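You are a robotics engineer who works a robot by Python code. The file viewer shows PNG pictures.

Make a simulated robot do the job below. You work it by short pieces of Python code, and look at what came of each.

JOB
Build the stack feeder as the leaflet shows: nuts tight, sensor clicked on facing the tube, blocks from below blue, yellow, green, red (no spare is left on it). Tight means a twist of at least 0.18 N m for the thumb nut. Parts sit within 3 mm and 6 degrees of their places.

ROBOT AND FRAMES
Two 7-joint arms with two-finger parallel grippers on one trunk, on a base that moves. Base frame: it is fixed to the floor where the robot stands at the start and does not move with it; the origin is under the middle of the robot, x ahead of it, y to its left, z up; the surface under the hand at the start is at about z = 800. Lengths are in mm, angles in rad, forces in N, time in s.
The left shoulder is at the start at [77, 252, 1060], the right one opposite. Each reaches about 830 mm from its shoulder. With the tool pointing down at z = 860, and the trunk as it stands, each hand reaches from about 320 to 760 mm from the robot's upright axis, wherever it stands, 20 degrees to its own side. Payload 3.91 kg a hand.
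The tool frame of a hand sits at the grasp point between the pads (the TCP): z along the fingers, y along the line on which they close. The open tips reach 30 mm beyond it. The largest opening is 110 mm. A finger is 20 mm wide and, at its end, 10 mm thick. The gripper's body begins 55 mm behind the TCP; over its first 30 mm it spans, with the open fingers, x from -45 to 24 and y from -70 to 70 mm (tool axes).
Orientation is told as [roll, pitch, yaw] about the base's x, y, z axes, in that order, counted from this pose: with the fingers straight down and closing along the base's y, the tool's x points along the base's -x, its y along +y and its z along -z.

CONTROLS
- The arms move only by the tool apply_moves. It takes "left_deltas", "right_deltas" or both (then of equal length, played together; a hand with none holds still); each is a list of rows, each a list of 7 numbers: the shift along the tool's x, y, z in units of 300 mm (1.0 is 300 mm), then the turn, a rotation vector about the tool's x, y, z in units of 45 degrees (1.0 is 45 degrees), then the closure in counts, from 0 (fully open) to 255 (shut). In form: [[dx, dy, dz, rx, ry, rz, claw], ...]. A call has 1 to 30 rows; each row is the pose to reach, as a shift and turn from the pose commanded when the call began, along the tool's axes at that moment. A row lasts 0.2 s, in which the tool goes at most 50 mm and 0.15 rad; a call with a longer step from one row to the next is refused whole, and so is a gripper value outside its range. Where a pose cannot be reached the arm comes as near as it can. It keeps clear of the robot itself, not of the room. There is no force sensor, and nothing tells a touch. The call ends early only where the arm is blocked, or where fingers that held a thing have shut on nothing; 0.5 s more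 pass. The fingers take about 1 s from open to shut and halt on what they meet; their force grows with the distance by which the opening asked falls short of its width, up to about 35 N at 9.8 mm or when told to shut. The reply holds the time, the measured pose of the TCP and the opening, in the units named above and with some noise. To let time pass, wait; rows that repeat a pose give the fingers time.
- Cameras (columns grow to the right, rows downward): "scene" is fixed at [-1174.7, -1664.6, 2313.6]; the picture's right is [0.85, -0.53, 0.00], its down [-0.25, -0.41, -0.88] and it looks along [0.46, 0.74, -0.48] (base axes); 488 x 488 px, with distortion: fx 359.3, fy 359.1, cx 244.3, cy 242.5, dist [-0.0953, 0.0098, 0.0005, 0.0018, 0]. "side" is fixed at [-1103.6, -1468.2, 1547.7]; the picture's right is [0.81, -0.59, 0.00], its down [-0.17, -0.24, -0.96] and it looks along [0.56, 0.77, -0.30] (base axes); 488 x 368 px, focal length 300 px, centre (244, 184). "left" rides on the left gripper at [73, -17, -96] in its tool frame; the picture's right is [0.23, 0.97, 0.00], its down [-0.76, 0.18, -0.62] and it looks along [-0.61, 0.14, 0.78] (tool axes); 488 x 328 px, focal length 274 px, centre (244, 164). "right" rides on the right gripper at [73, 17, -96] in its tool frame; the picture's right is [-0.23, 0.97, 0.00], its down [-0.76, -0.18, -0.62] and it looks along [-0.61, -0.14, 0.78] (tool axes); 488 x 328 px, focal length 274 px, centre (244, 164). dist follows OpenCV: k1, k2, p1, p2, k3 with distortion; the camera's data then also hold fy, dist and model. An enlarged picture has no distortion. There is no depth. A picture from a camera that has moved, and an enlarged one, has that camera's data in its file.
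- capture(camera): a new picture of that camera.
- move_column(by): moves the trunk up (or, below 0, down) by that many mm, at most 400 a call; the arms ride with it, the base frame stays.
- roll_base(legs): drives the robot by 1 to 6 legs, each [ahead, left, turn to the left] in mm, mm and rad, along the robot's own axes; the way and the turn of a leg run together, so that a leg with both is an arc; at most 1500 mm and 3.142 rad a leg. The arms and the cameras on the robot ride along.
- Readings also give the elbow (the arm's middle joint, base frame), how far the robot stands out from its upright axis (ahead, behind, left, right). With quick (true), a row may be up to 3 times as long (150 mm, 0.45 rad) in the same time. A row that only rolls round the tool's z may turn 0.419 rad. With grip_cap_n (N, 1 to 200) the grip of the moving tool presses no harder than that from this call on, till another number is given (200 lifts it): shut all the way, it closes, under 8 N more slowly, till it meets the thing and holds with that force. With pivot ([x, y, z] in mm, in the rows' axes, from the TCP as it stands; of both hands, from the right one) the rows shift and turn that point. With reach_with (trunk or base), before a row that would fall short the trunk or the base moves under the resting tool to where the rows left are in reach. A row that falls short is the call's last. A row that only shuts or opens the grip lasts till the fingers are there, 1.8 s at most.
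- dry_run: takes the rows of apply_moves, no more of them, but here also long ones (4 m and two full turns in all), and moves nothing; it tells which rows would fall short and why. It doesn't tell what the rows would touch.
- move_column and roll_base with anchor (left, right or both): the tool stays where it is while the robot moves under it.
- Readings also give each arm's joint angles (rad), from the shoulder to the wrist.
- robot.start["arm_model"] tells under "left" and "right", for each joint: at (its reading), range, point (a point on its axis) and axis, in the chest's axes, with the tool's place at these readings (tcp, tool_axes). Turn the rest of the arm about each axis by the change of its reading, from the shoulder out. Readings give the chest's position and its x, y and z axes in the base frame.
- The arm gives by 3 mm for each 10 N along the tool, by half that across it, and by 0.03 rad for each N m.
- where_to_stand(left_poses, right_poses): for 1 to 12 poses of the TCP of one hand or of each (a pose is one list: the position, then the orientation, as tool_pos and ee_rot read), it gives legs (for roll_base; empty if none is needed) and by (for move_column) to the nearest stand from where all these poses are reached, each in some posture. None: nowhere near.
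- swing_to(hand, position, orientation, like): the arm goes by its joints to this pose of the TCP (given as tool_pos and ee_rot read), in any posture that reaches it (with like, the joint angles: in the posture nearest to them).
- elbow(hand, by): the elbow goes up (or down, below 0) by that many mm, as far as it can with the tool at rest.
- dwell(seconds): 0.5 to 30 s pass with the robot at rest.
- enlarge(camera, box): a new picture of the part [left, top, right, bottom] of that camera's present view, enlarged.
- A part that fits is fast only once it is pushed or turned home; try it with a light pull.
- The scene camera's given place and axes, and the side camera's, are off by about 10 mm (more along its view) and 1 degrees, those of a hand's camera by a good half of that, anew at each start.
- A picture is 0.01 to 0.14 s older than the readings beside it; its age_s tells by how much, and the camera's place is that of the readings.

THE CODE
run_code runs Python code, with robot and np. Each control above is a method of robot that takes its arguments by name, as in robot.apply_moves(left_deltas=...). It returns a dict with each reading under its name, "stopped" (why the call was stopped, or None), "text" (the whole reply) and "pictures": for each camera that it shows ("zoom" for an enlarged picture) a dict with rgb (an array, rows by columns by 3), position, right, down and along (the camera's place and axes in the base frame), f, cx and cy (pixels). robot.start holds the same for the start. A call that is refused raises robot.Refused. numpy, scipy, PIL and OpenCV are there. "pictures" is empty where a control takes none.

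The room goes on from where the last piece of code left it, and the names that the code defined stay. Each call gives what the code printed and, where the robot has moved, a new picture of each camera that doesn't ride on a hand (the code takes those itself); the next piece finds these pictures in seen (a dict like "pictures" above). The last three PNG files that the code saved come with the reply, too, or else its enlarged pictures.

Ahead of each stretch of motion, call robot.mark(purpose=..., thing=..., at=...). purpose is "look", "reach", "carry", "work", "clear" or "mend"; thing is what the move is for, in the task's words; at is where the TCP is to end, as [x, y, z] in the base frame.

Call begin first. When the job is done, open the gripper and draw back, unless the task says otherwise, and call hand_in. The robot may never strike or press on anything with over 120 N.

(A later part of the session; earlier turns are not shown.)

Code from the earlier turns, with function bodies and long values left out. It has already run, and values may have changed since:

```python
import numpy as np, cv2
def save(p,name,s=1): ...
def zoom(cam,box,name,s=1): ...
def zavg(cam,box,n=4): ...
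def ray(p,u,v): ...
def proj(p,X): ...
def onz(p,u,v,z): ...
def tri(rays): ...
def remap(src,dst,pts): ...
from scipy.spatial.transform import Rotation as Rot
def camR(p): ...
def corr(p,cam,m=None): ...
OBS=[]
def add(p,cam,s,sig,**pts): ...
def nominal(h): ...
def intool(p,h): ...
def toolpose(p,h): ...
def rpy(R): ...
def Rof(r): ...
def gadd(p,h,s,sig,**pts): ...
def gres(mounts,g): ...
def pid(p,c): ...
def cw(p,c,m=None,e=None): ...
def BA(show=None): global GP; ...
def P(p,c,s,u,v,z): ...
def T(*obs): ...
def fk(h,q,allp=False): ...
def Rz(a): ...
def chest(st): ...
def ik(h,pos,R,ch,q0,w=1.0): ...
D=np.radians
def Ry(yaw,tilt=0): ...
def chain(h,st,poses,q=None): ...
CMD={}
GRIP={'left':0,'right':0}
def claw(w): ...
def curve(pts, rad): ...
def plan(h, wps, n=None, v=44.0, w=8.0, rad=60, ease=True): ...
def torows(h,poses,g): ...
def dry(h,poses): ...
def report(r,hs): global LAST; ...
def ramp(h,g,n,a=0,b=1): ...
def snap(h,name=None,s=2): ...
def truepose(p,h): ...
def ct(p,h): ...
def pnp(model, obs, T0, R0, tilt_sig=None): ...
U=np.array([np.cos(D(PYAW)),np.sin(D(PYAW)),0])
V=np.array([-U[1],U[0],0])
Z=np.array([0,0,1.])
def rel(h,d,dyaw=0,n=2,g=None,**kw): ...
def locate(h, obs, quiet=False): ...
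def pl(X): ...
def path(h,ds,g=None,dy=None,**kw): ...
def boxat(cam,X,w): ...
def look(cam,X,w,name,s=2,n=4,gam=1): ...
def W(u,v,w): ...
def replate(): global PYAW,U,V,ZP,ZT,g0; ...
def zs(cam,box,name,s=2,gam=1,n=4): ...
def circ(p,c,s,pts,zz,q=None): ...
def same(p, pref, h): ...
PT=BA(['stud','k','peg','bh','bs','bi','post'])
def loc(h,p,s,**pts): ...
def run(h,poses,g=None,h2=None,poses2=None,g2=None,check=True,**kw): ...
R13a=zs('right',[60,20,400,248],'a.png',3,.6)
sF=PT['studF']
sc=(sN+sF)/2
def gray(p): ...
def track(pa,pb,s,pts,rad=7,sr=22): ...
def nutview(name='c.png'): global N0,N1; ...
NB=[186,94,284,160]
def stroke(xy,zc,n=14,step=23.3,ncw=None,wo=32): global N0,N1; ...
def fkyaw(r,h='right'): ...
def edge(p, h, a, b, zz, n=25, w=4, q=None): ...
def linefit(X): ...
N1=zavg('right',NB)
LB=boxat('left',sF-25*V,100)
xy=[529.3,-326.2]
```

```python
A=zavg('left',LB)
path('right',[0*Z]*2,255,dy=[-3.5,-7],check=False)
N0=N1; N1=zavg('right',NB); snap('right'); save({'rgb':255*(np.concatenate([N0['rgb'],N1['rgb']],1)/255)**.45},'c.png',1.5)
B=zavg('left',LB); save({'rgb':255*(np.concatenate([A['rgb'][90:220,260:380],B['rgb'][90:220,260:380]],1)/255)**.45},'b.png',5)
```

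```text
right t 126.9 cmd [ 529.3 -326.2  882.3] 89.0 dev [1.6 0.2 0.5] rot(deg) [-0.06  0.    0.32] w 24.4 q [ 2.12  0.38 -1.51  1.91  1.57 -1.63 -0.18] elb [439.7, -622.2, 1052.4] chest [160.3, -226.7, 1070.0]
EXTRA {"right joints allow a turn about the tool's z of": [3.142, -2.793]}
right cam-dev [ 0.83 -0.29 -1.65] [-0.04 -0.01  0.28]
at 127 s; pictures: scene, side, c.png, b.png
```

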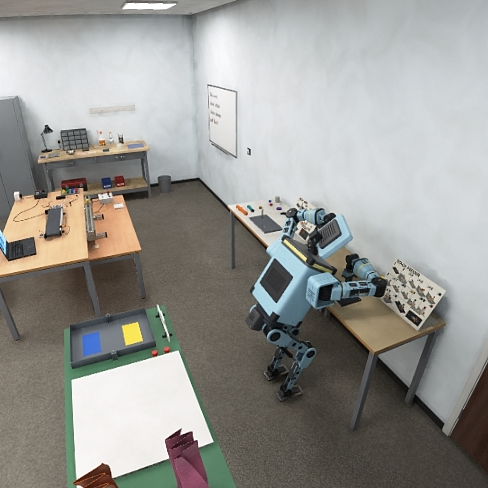

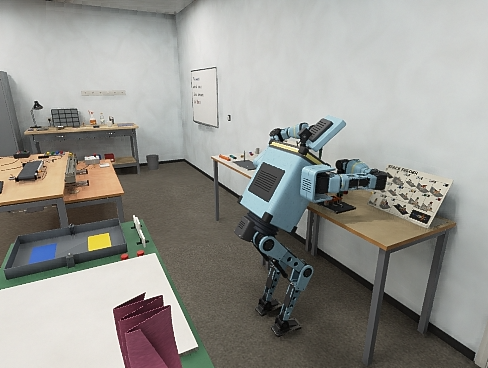

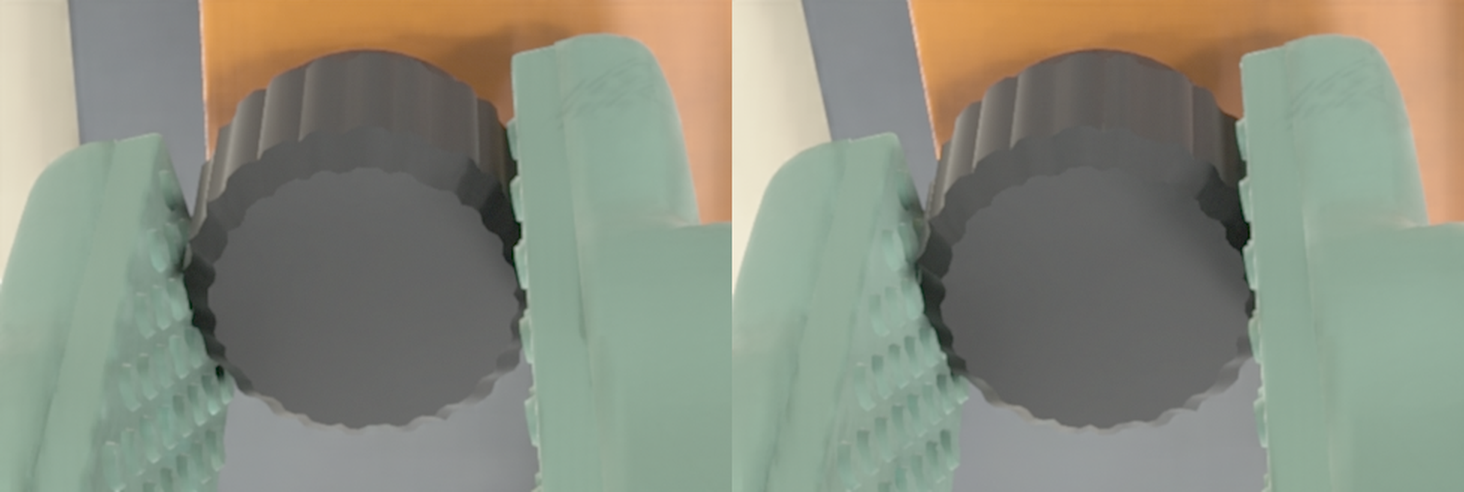

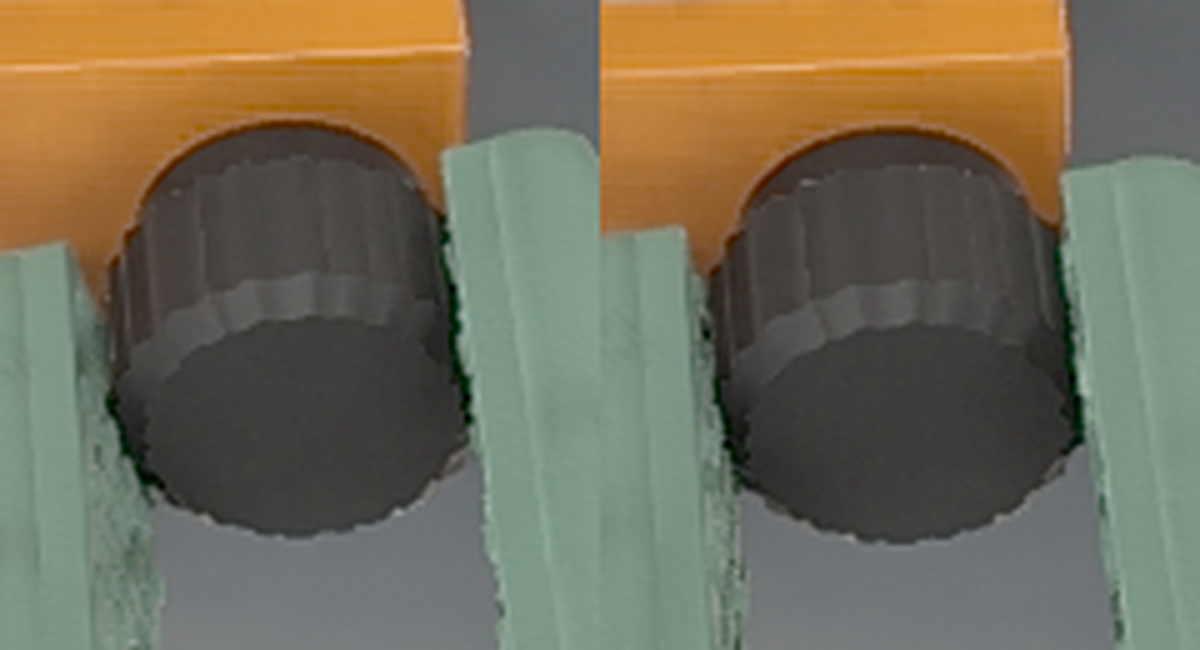

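```python
robot.mark(purpose='clear',thing='thumb nut',at=[445,-520,1100])
path('right',[0*Z],claw(34),check=False)
tb=np.array([PT['tb_'+k] for k in 'abcd']); tc=tb.mean(0); d=tb[1]-tb[0]+tb[2]-tb[3]; d2=tb[0]-tb[3]+tb[1]-tb[2]; ty=(np.degrees(np.arctan2(d[1],d[0]))+90+np.degrees(np.arctan2(d2[1],d2[0]))%360)/2; print(tc,ty,[np.linalg.norm(tb[i]-tb[i-1]) for i in range(4)])
robot.mark(purpose='reach',thing='tube',at=[float(tc[0]),float(tc[1]),864])
p0=CMD['right'][0]
pr=plan('right',[np.r_[p0[:2],960,89],[445,-520,1100,92]],rad=45)
pl_=plan('left',[np.r_[tc[:2],1000,ty],np.r_[tc[:2],945,ty]],rad=60,n=len(pr))
run('right',pr,ramp('right',claw(80),len(pr),.25,.7),'left',pl_,ramp('left',claw(54),len(pl_),0,.7))
L31=snap('left'); L31a=zs('left',[90,30,400,238],'a.png',3,.8)
R27a=look('right',sc,110,'b.png',3,4,.6)
```

```text
right t 127.5 cmd [ 529.3 -326.2  882.3] 89.0 dev [1.6 0.2 0.5] rot(deg) [-0.06 -0.06  0.21] w 33.2 q [ 2.12  0.38 -1.51  1.91  1.57 -1.63 -0.18] elb [439.7, -622.2, 1052.4] chest [160.3, -226.7, 1070.0]
EXTRA {"right joints allow a turn about the tool's z of": [3.142, -2.793]}
[555.27 104.11 898.52] 213.96603111434834 [np.float64(34.90310316109042), np.float64(35.20382235791317), np.float64(35.121158024157516), np.float64(34.71612631714297)]
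right t 129.7 cmd [ 445. -520. 1100.] 92.0 dev [ 1.2 -2.7  2.4] rot(deg) [ 0.17  0.18 -0.21] w 79.9 q [ 2.57  0.93 -1.31  2.03  2.11 -1.97 -0.51] elb [299.2, -753.5, 1157.8] chest [161.6, -226.0, 1069.5]
left t 129.7 cmd [555.27 104.11 945.  ] 213.97 dev [0.63 0.19 0.7 ] rot(deg) [-0.16 -0.18 -0.13] w 53.5 q [ 2.5   1.4  -1.71  2.15 -1.4   1.72  1.51] elb [347.3, 326.9, 1084.9] chest [161.6, -226.0, 1069.5]
EXTRA {"left joints allow a turn about the tool's z of": [4.363, -1.396], "right joints allow a turn about the tool's z of": [3.665, -2.443]}
left cam-dev [ 1.02 -1.8  -1.4 ] [-0.2  -0.22 -0.04]
at 130 s; pictures: scene, side, a.png, b.png
```

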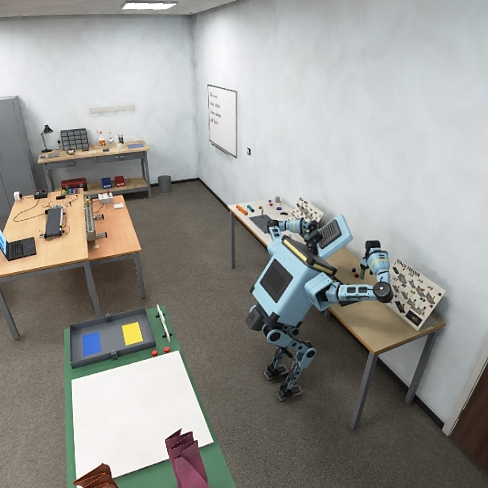

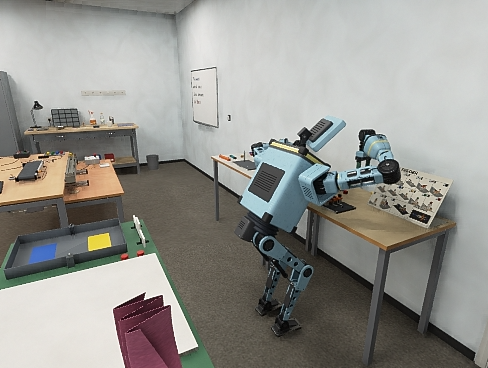

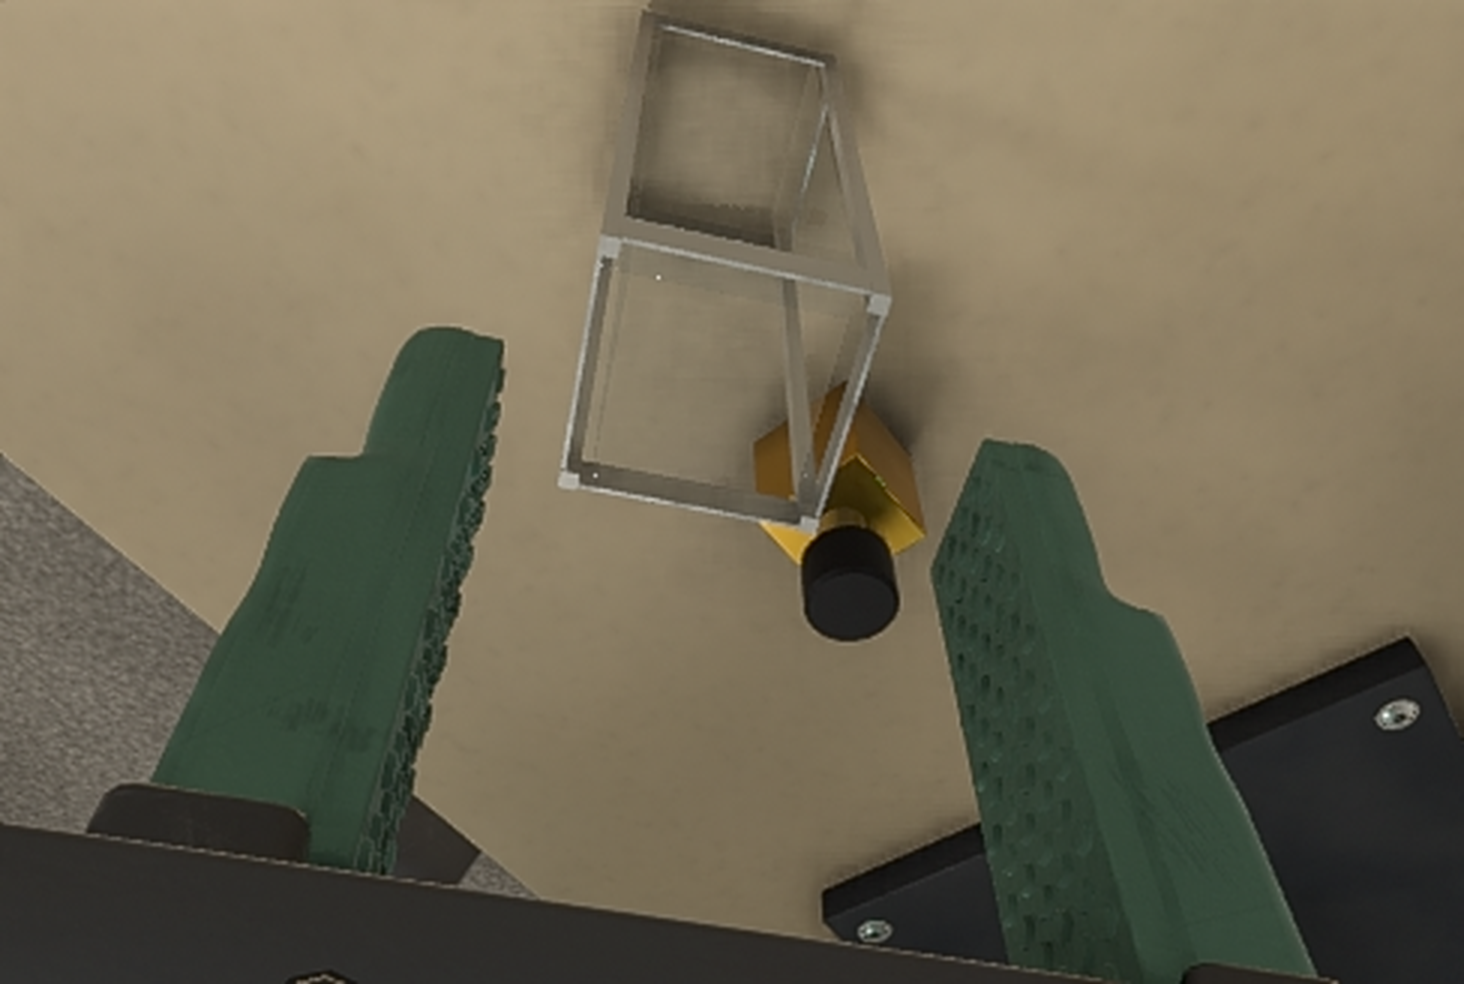

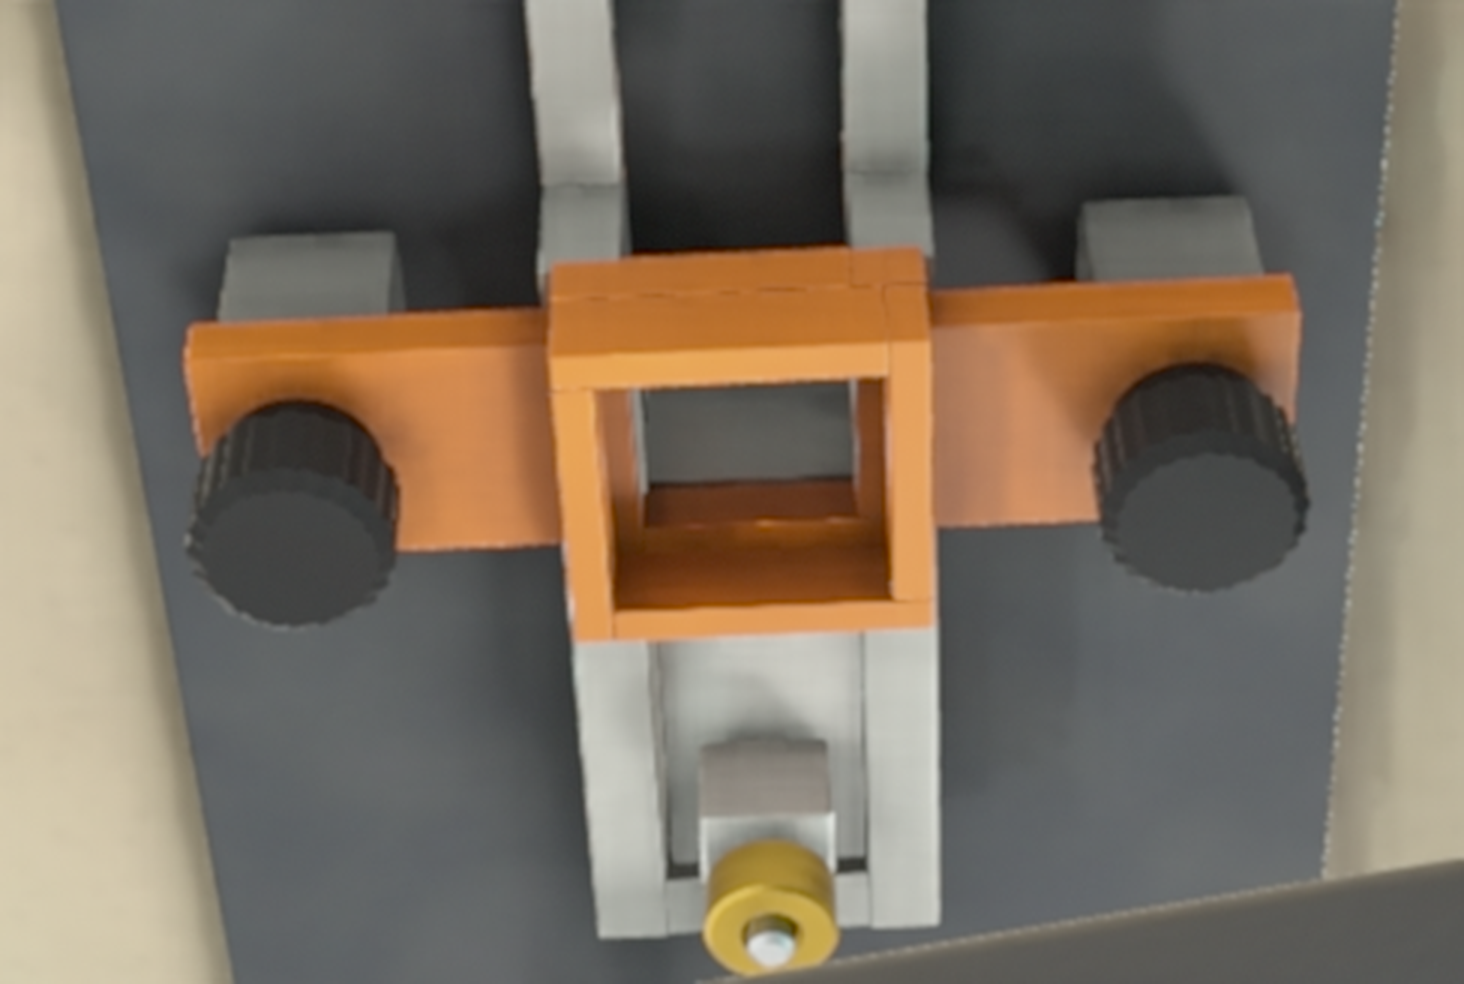

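```python
add(L31a,'left',3,.5,tb_c=(601,235),tb_d=(891,296),tb_a=(815,532),tb_b=(558,487),sB=(1398,715),sA=(875,932),wT=(851,604))
add(R27a,'right',3,.6,gF=(598,939),gN=(940,925),giF=(665,879),giN=(869,872),B_c=(549,358),B_d=(930,340),B_b=(577,643),B_a=(936,626),Bi_c=(593,391),Bi_d=(887,376),Bi_a=(893,599),Bi_b=(614,612),Bf_c=(184,362),Bf_d=(1301,310))
OBS[:]=[o for o in OBS if not(o[2]=='Bf_a' and o[0] is R13a)]
PT.update(BA(['B','tb','wT','stud','peg'])); replate()
tb=np.array([PT['tb_'+k] for k in 'abcd']); tc=tb.mean(0); d=tb[1]-tb[0]+tb[2]-tb[3]; d2=tb[0]-tb[3]+tb[1]-tb[2]; ty=(np.degrees(np.arctan2(d[1],d[0]))+90+np.degrees(np.arctan2(d2[1],d2[0]))%360)/2; print(tc,ty,np.array([np.linalg.norm(tb[i]-tb[i-1]) for i in range(4)]))
bi=np.array([PT['Bi_'+k] for k in 'abcd']); SC=bi.mean(0); d=bi[1]-bi[0]+bi[2]-bi[3]; d2=bi[0]-bi[3]+bi[1]-bi[2]; print(SC,np.degrees(np.arctan2(d[1],d[0])),np.degrees(np.arctan2(d2[1],d2[0])),np.array([np.linalg.norm(bi[i]-bi[i-1]) for i in range(4)]))
t,R=truepose(L31a,'left'); print(t-CMD['left'][0],np.degrees(rpy(R)))
tg=tc[:2]-.6*(t-CMD['left'][0])[:2]
ps=plan('left',[np.r_[tg,864,ty]],n=5)
run('left',np.r_[ps,ps[-1:]],[claw(52)]*len(ps)+[255],grip_cap_n=18)
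L32=snap('left'); L32a=zs('left',[90,30,400,238],'a.png',3,.8)
```

```text
outlier left tb_d [0.47 2.53]
  outlier scene nut2 [ 0.89 -2.69]
  outlier left bi_a [0.58 2.63]
left [ 0.05 -2.12 -4.85] [-0.72 -0.24  0.25]
right [ 5.19  3.65 -9.55] [ 0.01 -0.1   0.2 ]
side [-3.28  5.62  0.29] [-0.49  0.24  0.15]
scene [-3.51  2.99 -7.24] [ 0.16  0.42 -0.05]
GP [  9.68  55.43  30.04  23.05  25.11  45.79 -63.24   9.56  69.47   1.46]
left [ 359.4  -12.  1224.4] [-0.   -0.75 -0.6 ] [0.33 1.45 0.81]
left [ 454.9 -284.2 1223.2] [-0.93  0.45  0.14] [ 0.08 -0.41 -0.86]
left [ 481.1 -170.5  998.9] [ 0.05  0.46 -0.93] [-0.1   0.58 -0.63]
left [ 481.9 -173.5  964.1] [-0.86 -0.07  0.08] [-0.31  0.19  0.36]
left [ 555.4    3.5 1176.9] [-1.33 -0.24  0.13] [ 0.07  0.28 -1.07]
left [ 607.   157.5 1039.6] [-0.01  0.49  0.43] [-0.09  0.22 -0.55]
left [759.1 -61.1 997.2] [-0.09  0.33  0.28] [-0.06  0.01 -0.12]
left [ 771.  -307.6  981.7] [ 0.64 -0.55 -0.35] [-0.16 -0.1  -0.03]
left [ 771.  -127.7 1145.9] [-0.96 -0.55 -0.55] [-1.32  0.41  1.06]
right [ 339.  -391.4 1159.3] [0.73 0.73 0.32] [ 1.42 -0.63 -1.15]
right [ 360.9 -769.3 1010.9] [ 0.62  0.28 -0.02] [ 0.56  0.11 -0.72]
right [ 377.4 -653.8 1158.6] [ 0.08 -0.46  0.69] [-0.26 -0.14  0.24]
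right [ 428.9 -596.9 1164.8] [-0.2  -0.18  1.02] [0.39 0.13 0.06]
right [ 430.5 -592.8 1198.4] [ 1.46 -0.78 -0.59] [-0.89 -0.53 -0.98]
right [ 467.9 -250.6  995.7] [0.89 0.84 0.  ] [-0.05 -0.16  0.84]
B_a [ 455.57 -292.22  857.14] [0.28 0.32 0.51]
B_b [ 500.79 -298.93  857.18] [0.28 0.32 0.51]
B_c [ 494.05 -343.52  857.17] [0.26 0.29 0.51]
B_d [ 448.72 -336.98  857.18] [0.27 0.3  0.51]
Bf_c [ 540.48 -343.55  845.24] [0.29 0.33 0.54]
Bf_d [ 404.33 -323.33  845.23] [0.3  0.34 0.54]
Bi_a [ 460.22 -297.67  857.14] [0.26 0.28 0.51]
Bi_b [ 494.83 -303.01  857.15] [0.25 0.28 0.51]
Bi_c [ 489.74 -337.78  857.18] [0.25 0.29 0.51]
Bi_d [ 454.75 -332.69  857.17] [0.26 0.29 0.51]
peg [ 461.91 -401.42  822.14] [0.26 0.28 0.56]
studF [ 530.35 -326.03  857.51] [0.24 0.24 0.52]
studN [ 419.71 -308.77  857.55] [0.25 0.26 0.51]
tb_a [550.52  79.72 898.61] [0.32 0.36 0.53]
tb_a0 [550.52  79.8  798.77] [0.35 0.4  0.59]
tb_b [530.85 108.74 898.72] [0.33 0.38 0.53]
tb_c [560.   128.2  898.67] [0.33 0.39 0.53]
tb_d [579.32  99.37 898.55] [0.32 0.37 0.53]
wT [526.44  37.79 854.26] [0.33 0.35 0.59]
rms 0.6200342102160108
plate yaw -98.88133990308364 -98.8657066216797
810.7748841113313 798.79785363442
[555.17 104.01 898.64] 214.00692661134013 [34.87 35.06 35.05 34.71]
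[ 474.89 -317.78  857.16] -8.524602735732389 81.39689245808732 [35.45 35.01 35.14 35.36]
[ 1.01 -1.31 -0.97] [   0.29    0.06 -146.1 ]
left t 132.2 cmd [554.57 104.79 864.  ] 214.01 dev [0.43 0.51 1.6 ] rot(deg) [-0.16 -0.18 -0.05] w 34.9 q [ 2.32  1.42 -1.77  2.18 -1.56  1.53  1.5 ] elb [341.1, 330.9, 1065.1] chest [161.6, -226.0, 1069.5]
EXTRA {"left joints allow a turn about the tool's z of": [4.363, -1.396]}
left cam-dev [0.17 2.04 2.85] [-0.06 -0.12 -0.06]
at 132 s; pictures: scene, side, a.png
```

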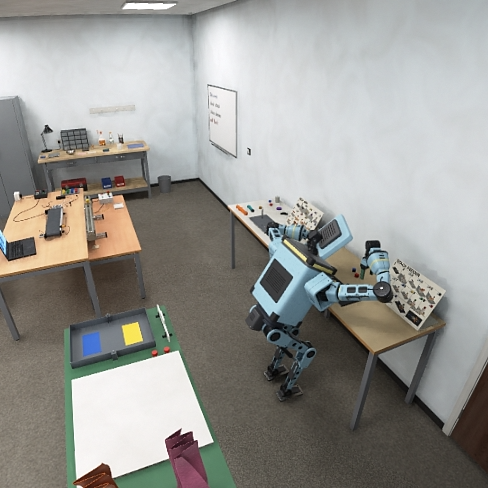

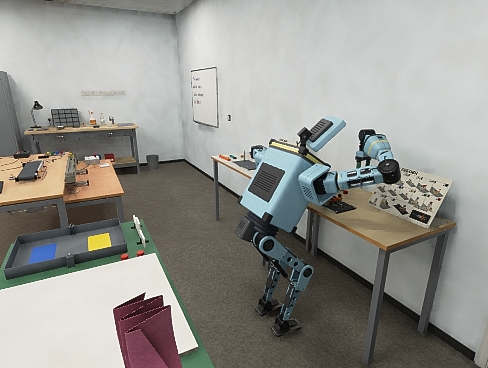

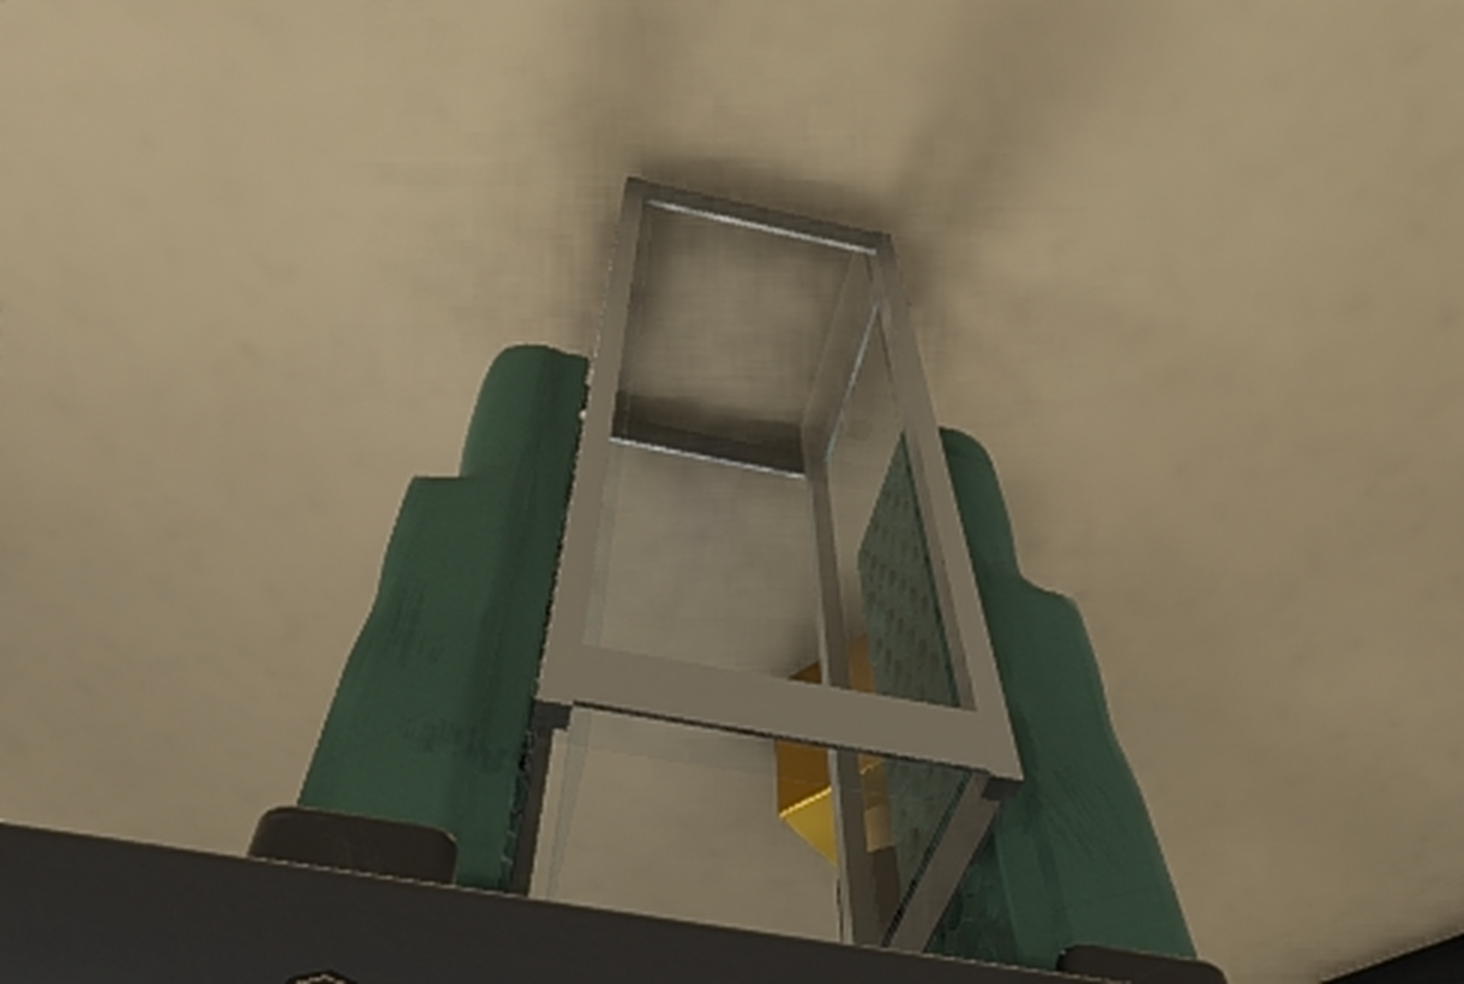

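```python
TILT={'left':np.zeros(2),'right':np.zeros(2)}
def Rfull(yaw,tl): return Rot.from_rotvec(np.r_[D(np.array(tl,float)),0]).as_matrix()@Ry(yaw)
def runT(h,poses,tilts,g=None,**kw):
    poses=np.array(poses,float); tilts=np.broadcast_to(tilts,(len(poses),2)); g=np.broadcast_to(GRIP[h] if g is None else g,(len(poses),))
    R0_=Rfull(CMD[h][1],TILT[h]); p0=CMD[h][0]
    rows=[[*map(float,R0_.T@(p[:3]-p0)/300),*map(float,Rot.from_matrix(R0_.T@Rfull(p[3],tl)).as_rotvec()/D(45)),float(k)] for p,tl,k in zip(poses,tilts,g)]
    tx=robot.dry_run(**{h+'_deltas':rows})['text']
    if tx.strip()!='every row is in reach': raise RuntimeError(tx)
    r=robot.apply_moves(**{h+'_deltas':rows},**kw)
    CMD[h]=[poses[-1,:3].copy(),float(poses[-1,3])]; TILT[h]=np.array(tilts[-1],float); GRIP[h]=float(g[-1]); report(r,[h])
    if r['stopped'] or any('out of reach' in k for k in r): raise RuntimeError(r['text'])
    return r
TB={'c':np.array([17.5,-17.5,-100]),'d':np.array([17.5,17.5,-100]),'c0':np.array([17.5,-17.5,0]),'d0':np.array([17.5,17.5,0]),'a0':np.array([-17.5,17.5,0]),'a':np.array([-17.5,17.5,-100])}
q=ct(L32a,'left')
Tt,Rt=pnp(TB,[(q,3,'c',535,698),(q,3,'d',1024,779),(q,3,'c0',627,176),(q,3,'d0',889,235)],[0,0,66.5],np.eye(3),.004)
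print([onz(q,u/3,v/3,66.6) for u,v in ((627,176),(889,235))],[onz(q,u/3,v/3,-33.3) for u,v in ((535,698),(1024,779))])
dg=(U+V)/np.sqrt(2); tl=5*np.cross(Z,dg)[:2]; YT=171.3
print('corner dz',(Rot.from_rotvec(np.r_[D(tl),0]).apply(dg*24.7))[2])
LBias=np.array([0.9,-0.3,0.5])
def tcp_for(off,dz,tl_): return SC+off+dz*Z-Rfull(YT,tl_)@Tt-LBias
hv=tcp_for(-1.2*(U+V),6,tl); print(hv)
robot.mark(purpose='carry',thing='tube',at=[float(SC[0]),float(SC[1]),911])
p0=CMD['left'][0]
ps=plan('left',[np.r_[p0[:2],965,ty],np.r_[560,-130,965,190],np.r_[hv[:2],965,YT],np.r_[hv+5*Z,YT]],rad=28,v=40); ps=np.r_[ps,[np.r_[hv+1.5*Z,YT],np.r_[hv,YT]]]; n=len(ps); print(n)
runT('left',ps,np.outer(np.clip((np.arange(1,n+1)-4)/(n-8),0,1),tl))
L33=snap('left'); L33a=zs('left',[130,20,400,202],'a.png',3,.7)
RB_=boxat('right',SC,90); R28a=zs('right',RB_,'b.png',3,.7)
```

```text
pnp [-0.9   0.06 66.49] [-0.12 -0.32 -0.05] res 0.71 sd [0.17 0.17 0.28]
[array([ 16.55, -17.41,  66.6 ]), array([16.5 , 17.56, 66.6 ])] [array([ 17.1 , -17.72, -33.3 ]), array([ 17.07,  17.45, -33.3 ])]
corner dz -2.1527468458671573
[ 477.3  -320.87  928.84]
17
left t 136.0 cmd [ 477.3  -320.87  928.84] 171.3 dev [0.5  1.57 1.06] rot(deg) [ 4.04  2.92 -0.04] w 34.9 q [ 2.4   0.09 -1.64  1.78 -1.26  1.53  1.67] elb [534.4, -28.5, 1139.6] chest [161.6, -225.9, 1069.8]
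left cam-dev [-0.56  2.05  0.66] [ 4.19  2.87 -0.04]
at 136 s; pictures: scene, side, a.png, b.png
```

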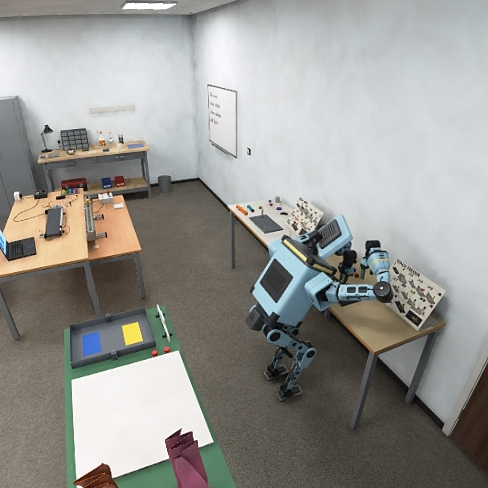

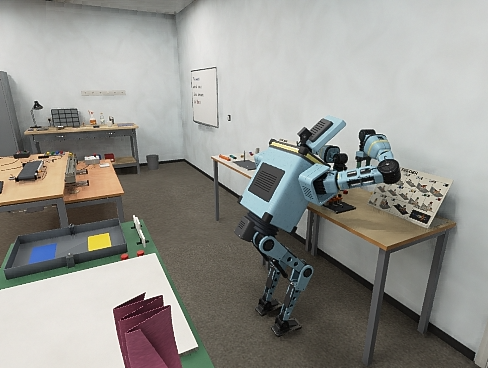

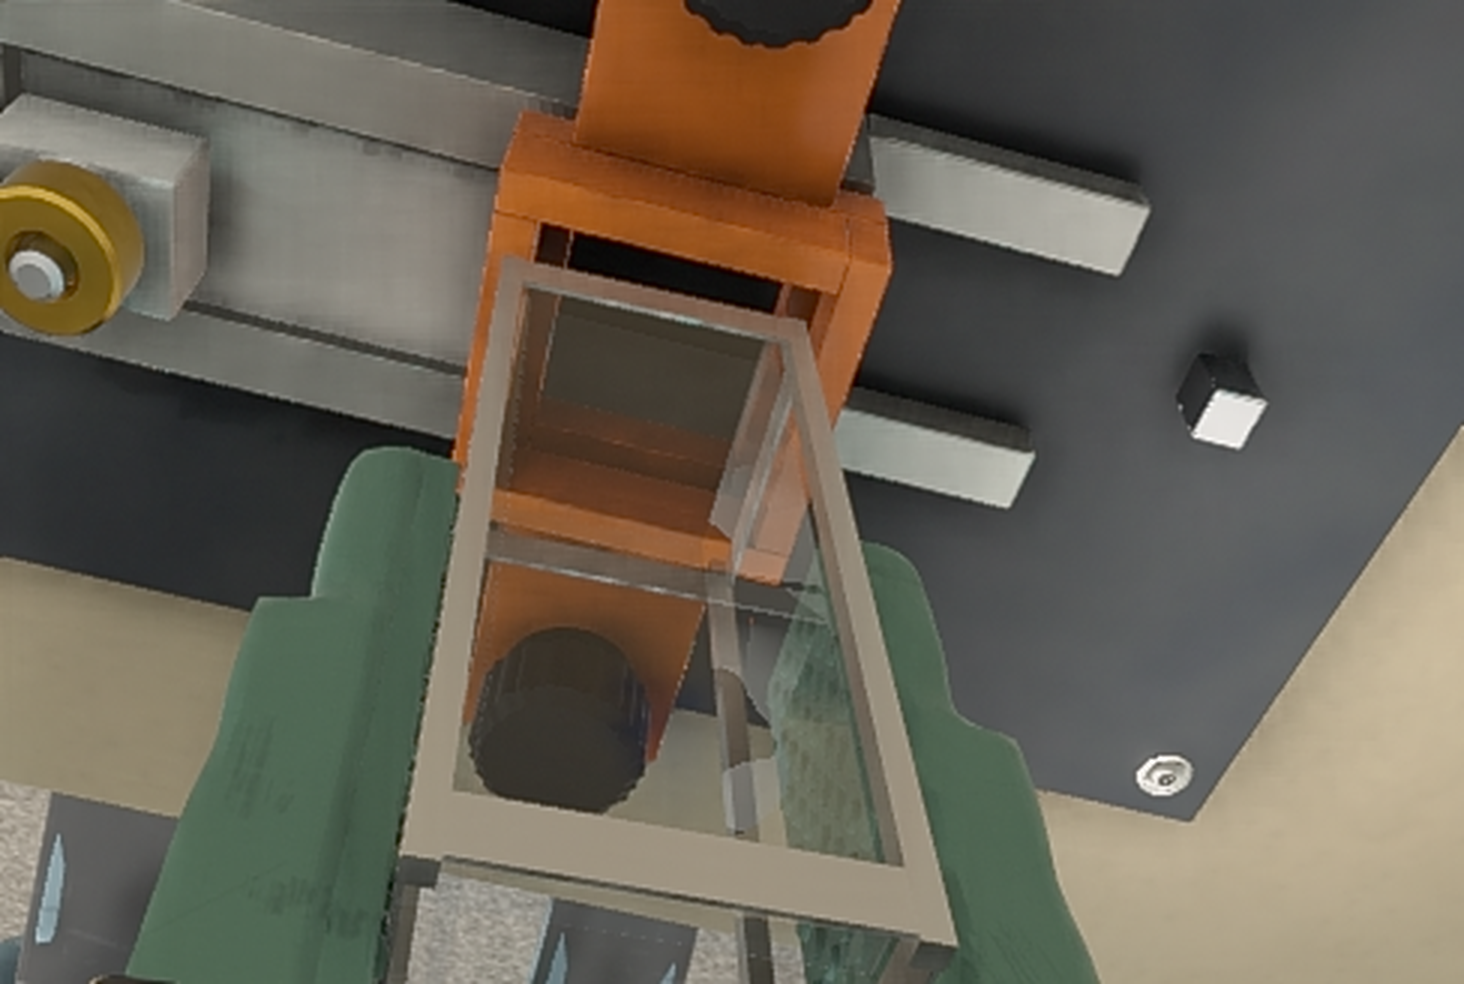

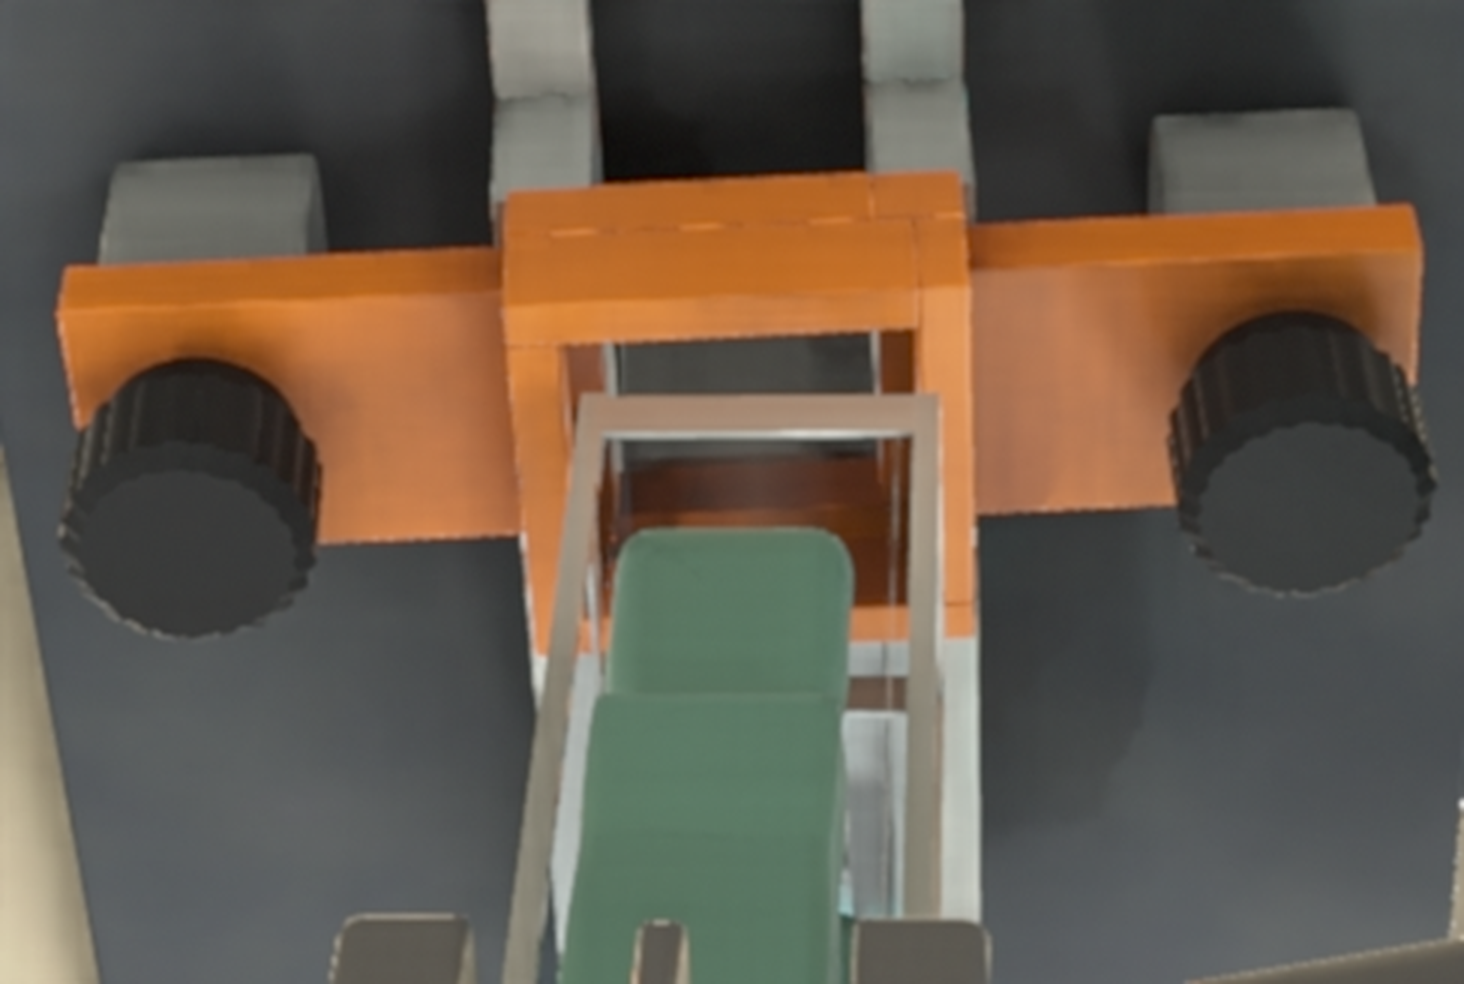

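```python
lp=dict(Bi_b=(537,224),Bi_c=(838,294),B_c=(893,267),lFo=(1152,208),lFi=(1122,277),lNi=(1036,454),lNo=(1011,509),peg=(1231,420),sC=(1167,779),cC=(1194,822))
t,R=loc('left',L33a,3,**lp)
rp=dict(B_c=(501,305),B_d=(972,283),Bi_c=(557,344),Bi_d=(917,328),Bf_c=(55,310),Bf_d=(1424,247),B_b=(535,655),B_a=(977,635))
loc('right',R28a,3,**rp)
def tubepos(t,R):
    for k,m in (('d0','Bi_c'),('c0','Bi_b'),('a0','Bi_d')): print(k,pl(t+R@(Tt+Rt@TB[k]))-pl(PT[m]))
    c=pl(t+R@Tt)-pl(SC); print('centre',c); return c
c=tubepos(t,R)
X,e=T((L33a,'left',3,805,321),(R28a,'right',3,582,394)); print('stereo d0',pl(X)-pl(PT['Bi_c']),e,'a0',pl(P(R28a,'right',3,939,393,X[2]+2.15))-pl(PT['Bi_d']))
```

```text
located [ 477.73 -319.39  929.54] [ -3.69  -3.44 171.36] dev [0.44 1.48 0.7 ] e [ 0.99 -0.57  0.04] res 1.84
located [ 447.62 -519.7  1101.35] [ 0.2  -0.02 91.73] dev [2.62 0.3  1.35] e [1.44 1.26 0.15] res 1.42
d0 [-3.14 -2.12  3.94]
c0 [-2.93 -1.82  6.15]
a0 [-3.33 -1.68  6.25]
centre [-3.05 -1.84  6.2 ]
stereo d0 [-3.09 -2.17  3.92] [0.12 0.12] a0 [-3.52 -1.78  6.08]
at 136 s; pictures: none, as the robot has not moved
```

```python
p0=CMD['left'][0].copy()
seq=[(1.1,.4,-3.4),(1.4,.5,-5.6),(3.0,2.0,-6.0),(3.6,2.7,-6.7),(3.6,2.7,-8.5),(3.4,2.5,-11)]
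runT('left',[np.r_[p0+a*U+b*V+z_*Z,YT] for a,b,z_ in seq],tl)
L34a=zs('left',[130,20,400,202],'a.png',2,.7); R29a=zs('right',RB_,'b.png',2,.7)
lp2=track(L33a,L34a,3,{k:v for k,v in lp.items() if k[:2]!='Bi'}); t,R=loc('left',L34a,3,**lp2); print(list(lp2)); c=tubepos(t,R)
```

```text
left t 137.5 cmd [ 479.24 -324.62  917.84] 171.3 dev [0.56 1.22 0.96] rot(deg) [4.52 3.08 0.11] w 34.9 q [ 2.38  0.07 -1.66  1.76 -1.27  1.52  1.66] elb [535.6, -36.0, 1136.7] chest [161.4, -225.6, 1069.8]
located [ 479.27 -323.2   918.09] [ -4.03  -3.62 171.52] dev [0.03 1.41 0.24] e [ 1.56  0.31 -0.62] res 2.2
['B_c', 'lFo', 'lFi', 'lNi', 'lNo', 'peg', 'sC', 'cC']
d0 [-0.05 -0.2  -7.63]
c0 [ 0.18  0.02 -5.21]
a0 [-0.13  0.24 -5.21]
centre [ 0.1   0.05 -5.21]
at 138 s; pictures: scene, side, a.png, b.png
```

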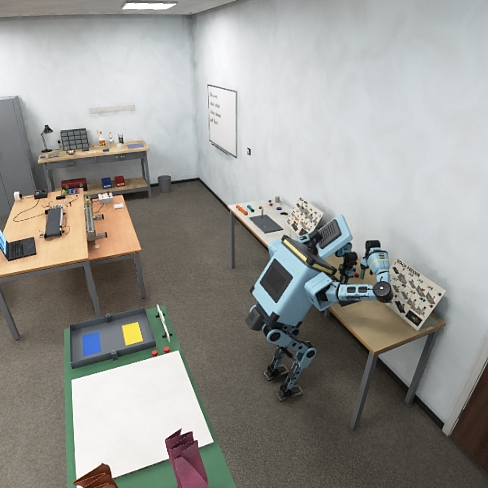

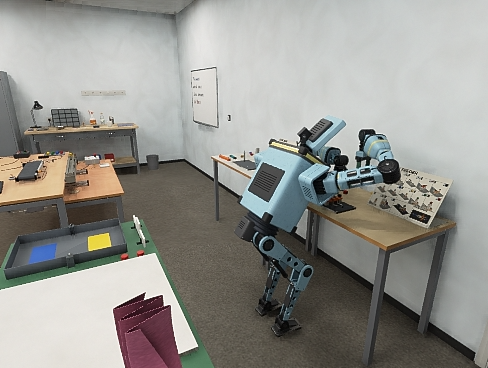

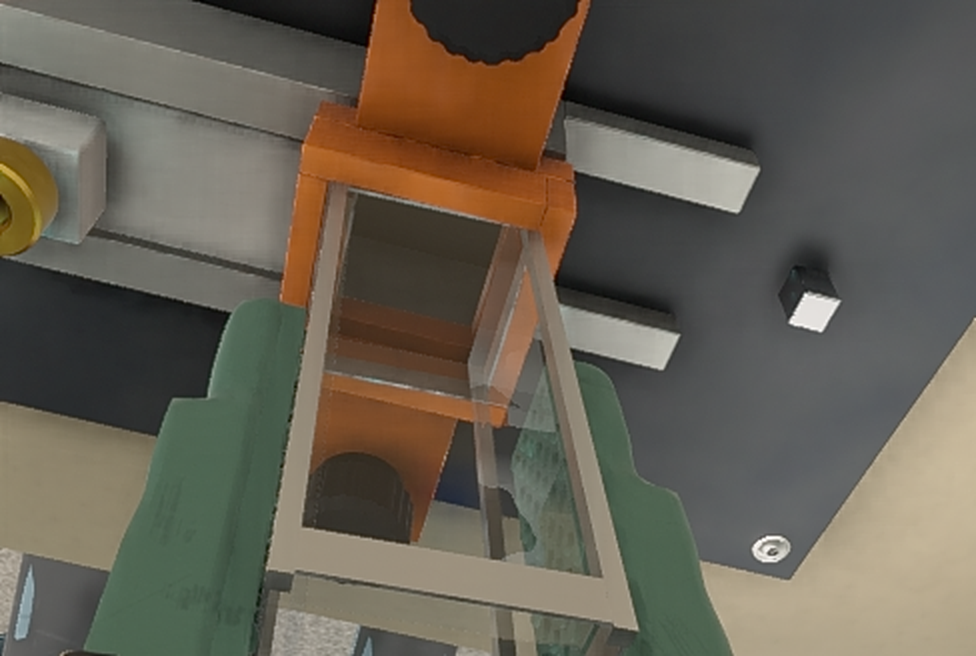

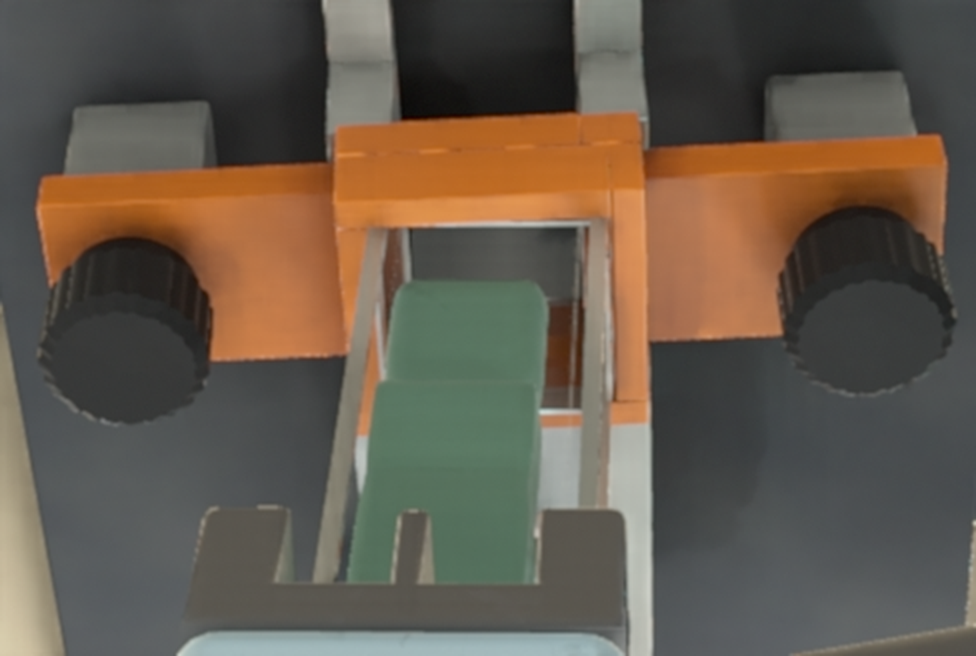

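```python
LBias=np.array([0.4,0.8,0.4])
seq=[(.75,-5.7),(.45,-6.5),(.15,-8),(0,-10.5),(0,-13),(0,-14.7)]
runT('left',[np.r_[tcp_for(0*U,z_,f*tl),YT] for f,z_ in seq],[f*tl for f,z_ in seq])
L35a=zs('left',[130,20,400,202],'a.png',2,.7); R30a=zs('right',RB_,'b.png',2,.7)
lp3=track(L34a,L35a,3,lp2); t,R=loc('left',L35a,3,**lp3); print(list(lp3)); c=tubepos(t,R)
```

```text
left t 138.9 cmd [ 475.38 -318.66  908.55] 171.3 dev [-0.58  0.56  3.35] rot(deg) [-0.02 -0.11  0.13] w 34.9 q [ 2.38  0.12 -1.66  1.87 -1.36  1.44  1.72] elb [539.4, -18.3, 1136.4] chest [161.4, -225.9, 1069.9]
located [ 475.82 -318.27  911.7 ] [ -0.     0.15 171.4 ] dev [0.44 0.4  3.15] e [ 0.96  0.64 -0.58] res 2.33
['B_c', 'lFo', 'lFi', 'lNi', 'lNo', 'peg', 'sC', 'cC']
d0 [  0.33   0.1  -11.99]
c0 [  0.47   0.25 -12.03]
a0 [  0.15   0.46 -11.87]
centre [  0.39   0.27 -11.95]
at 139 s; pictures: scene, side, a.png, b.png
```

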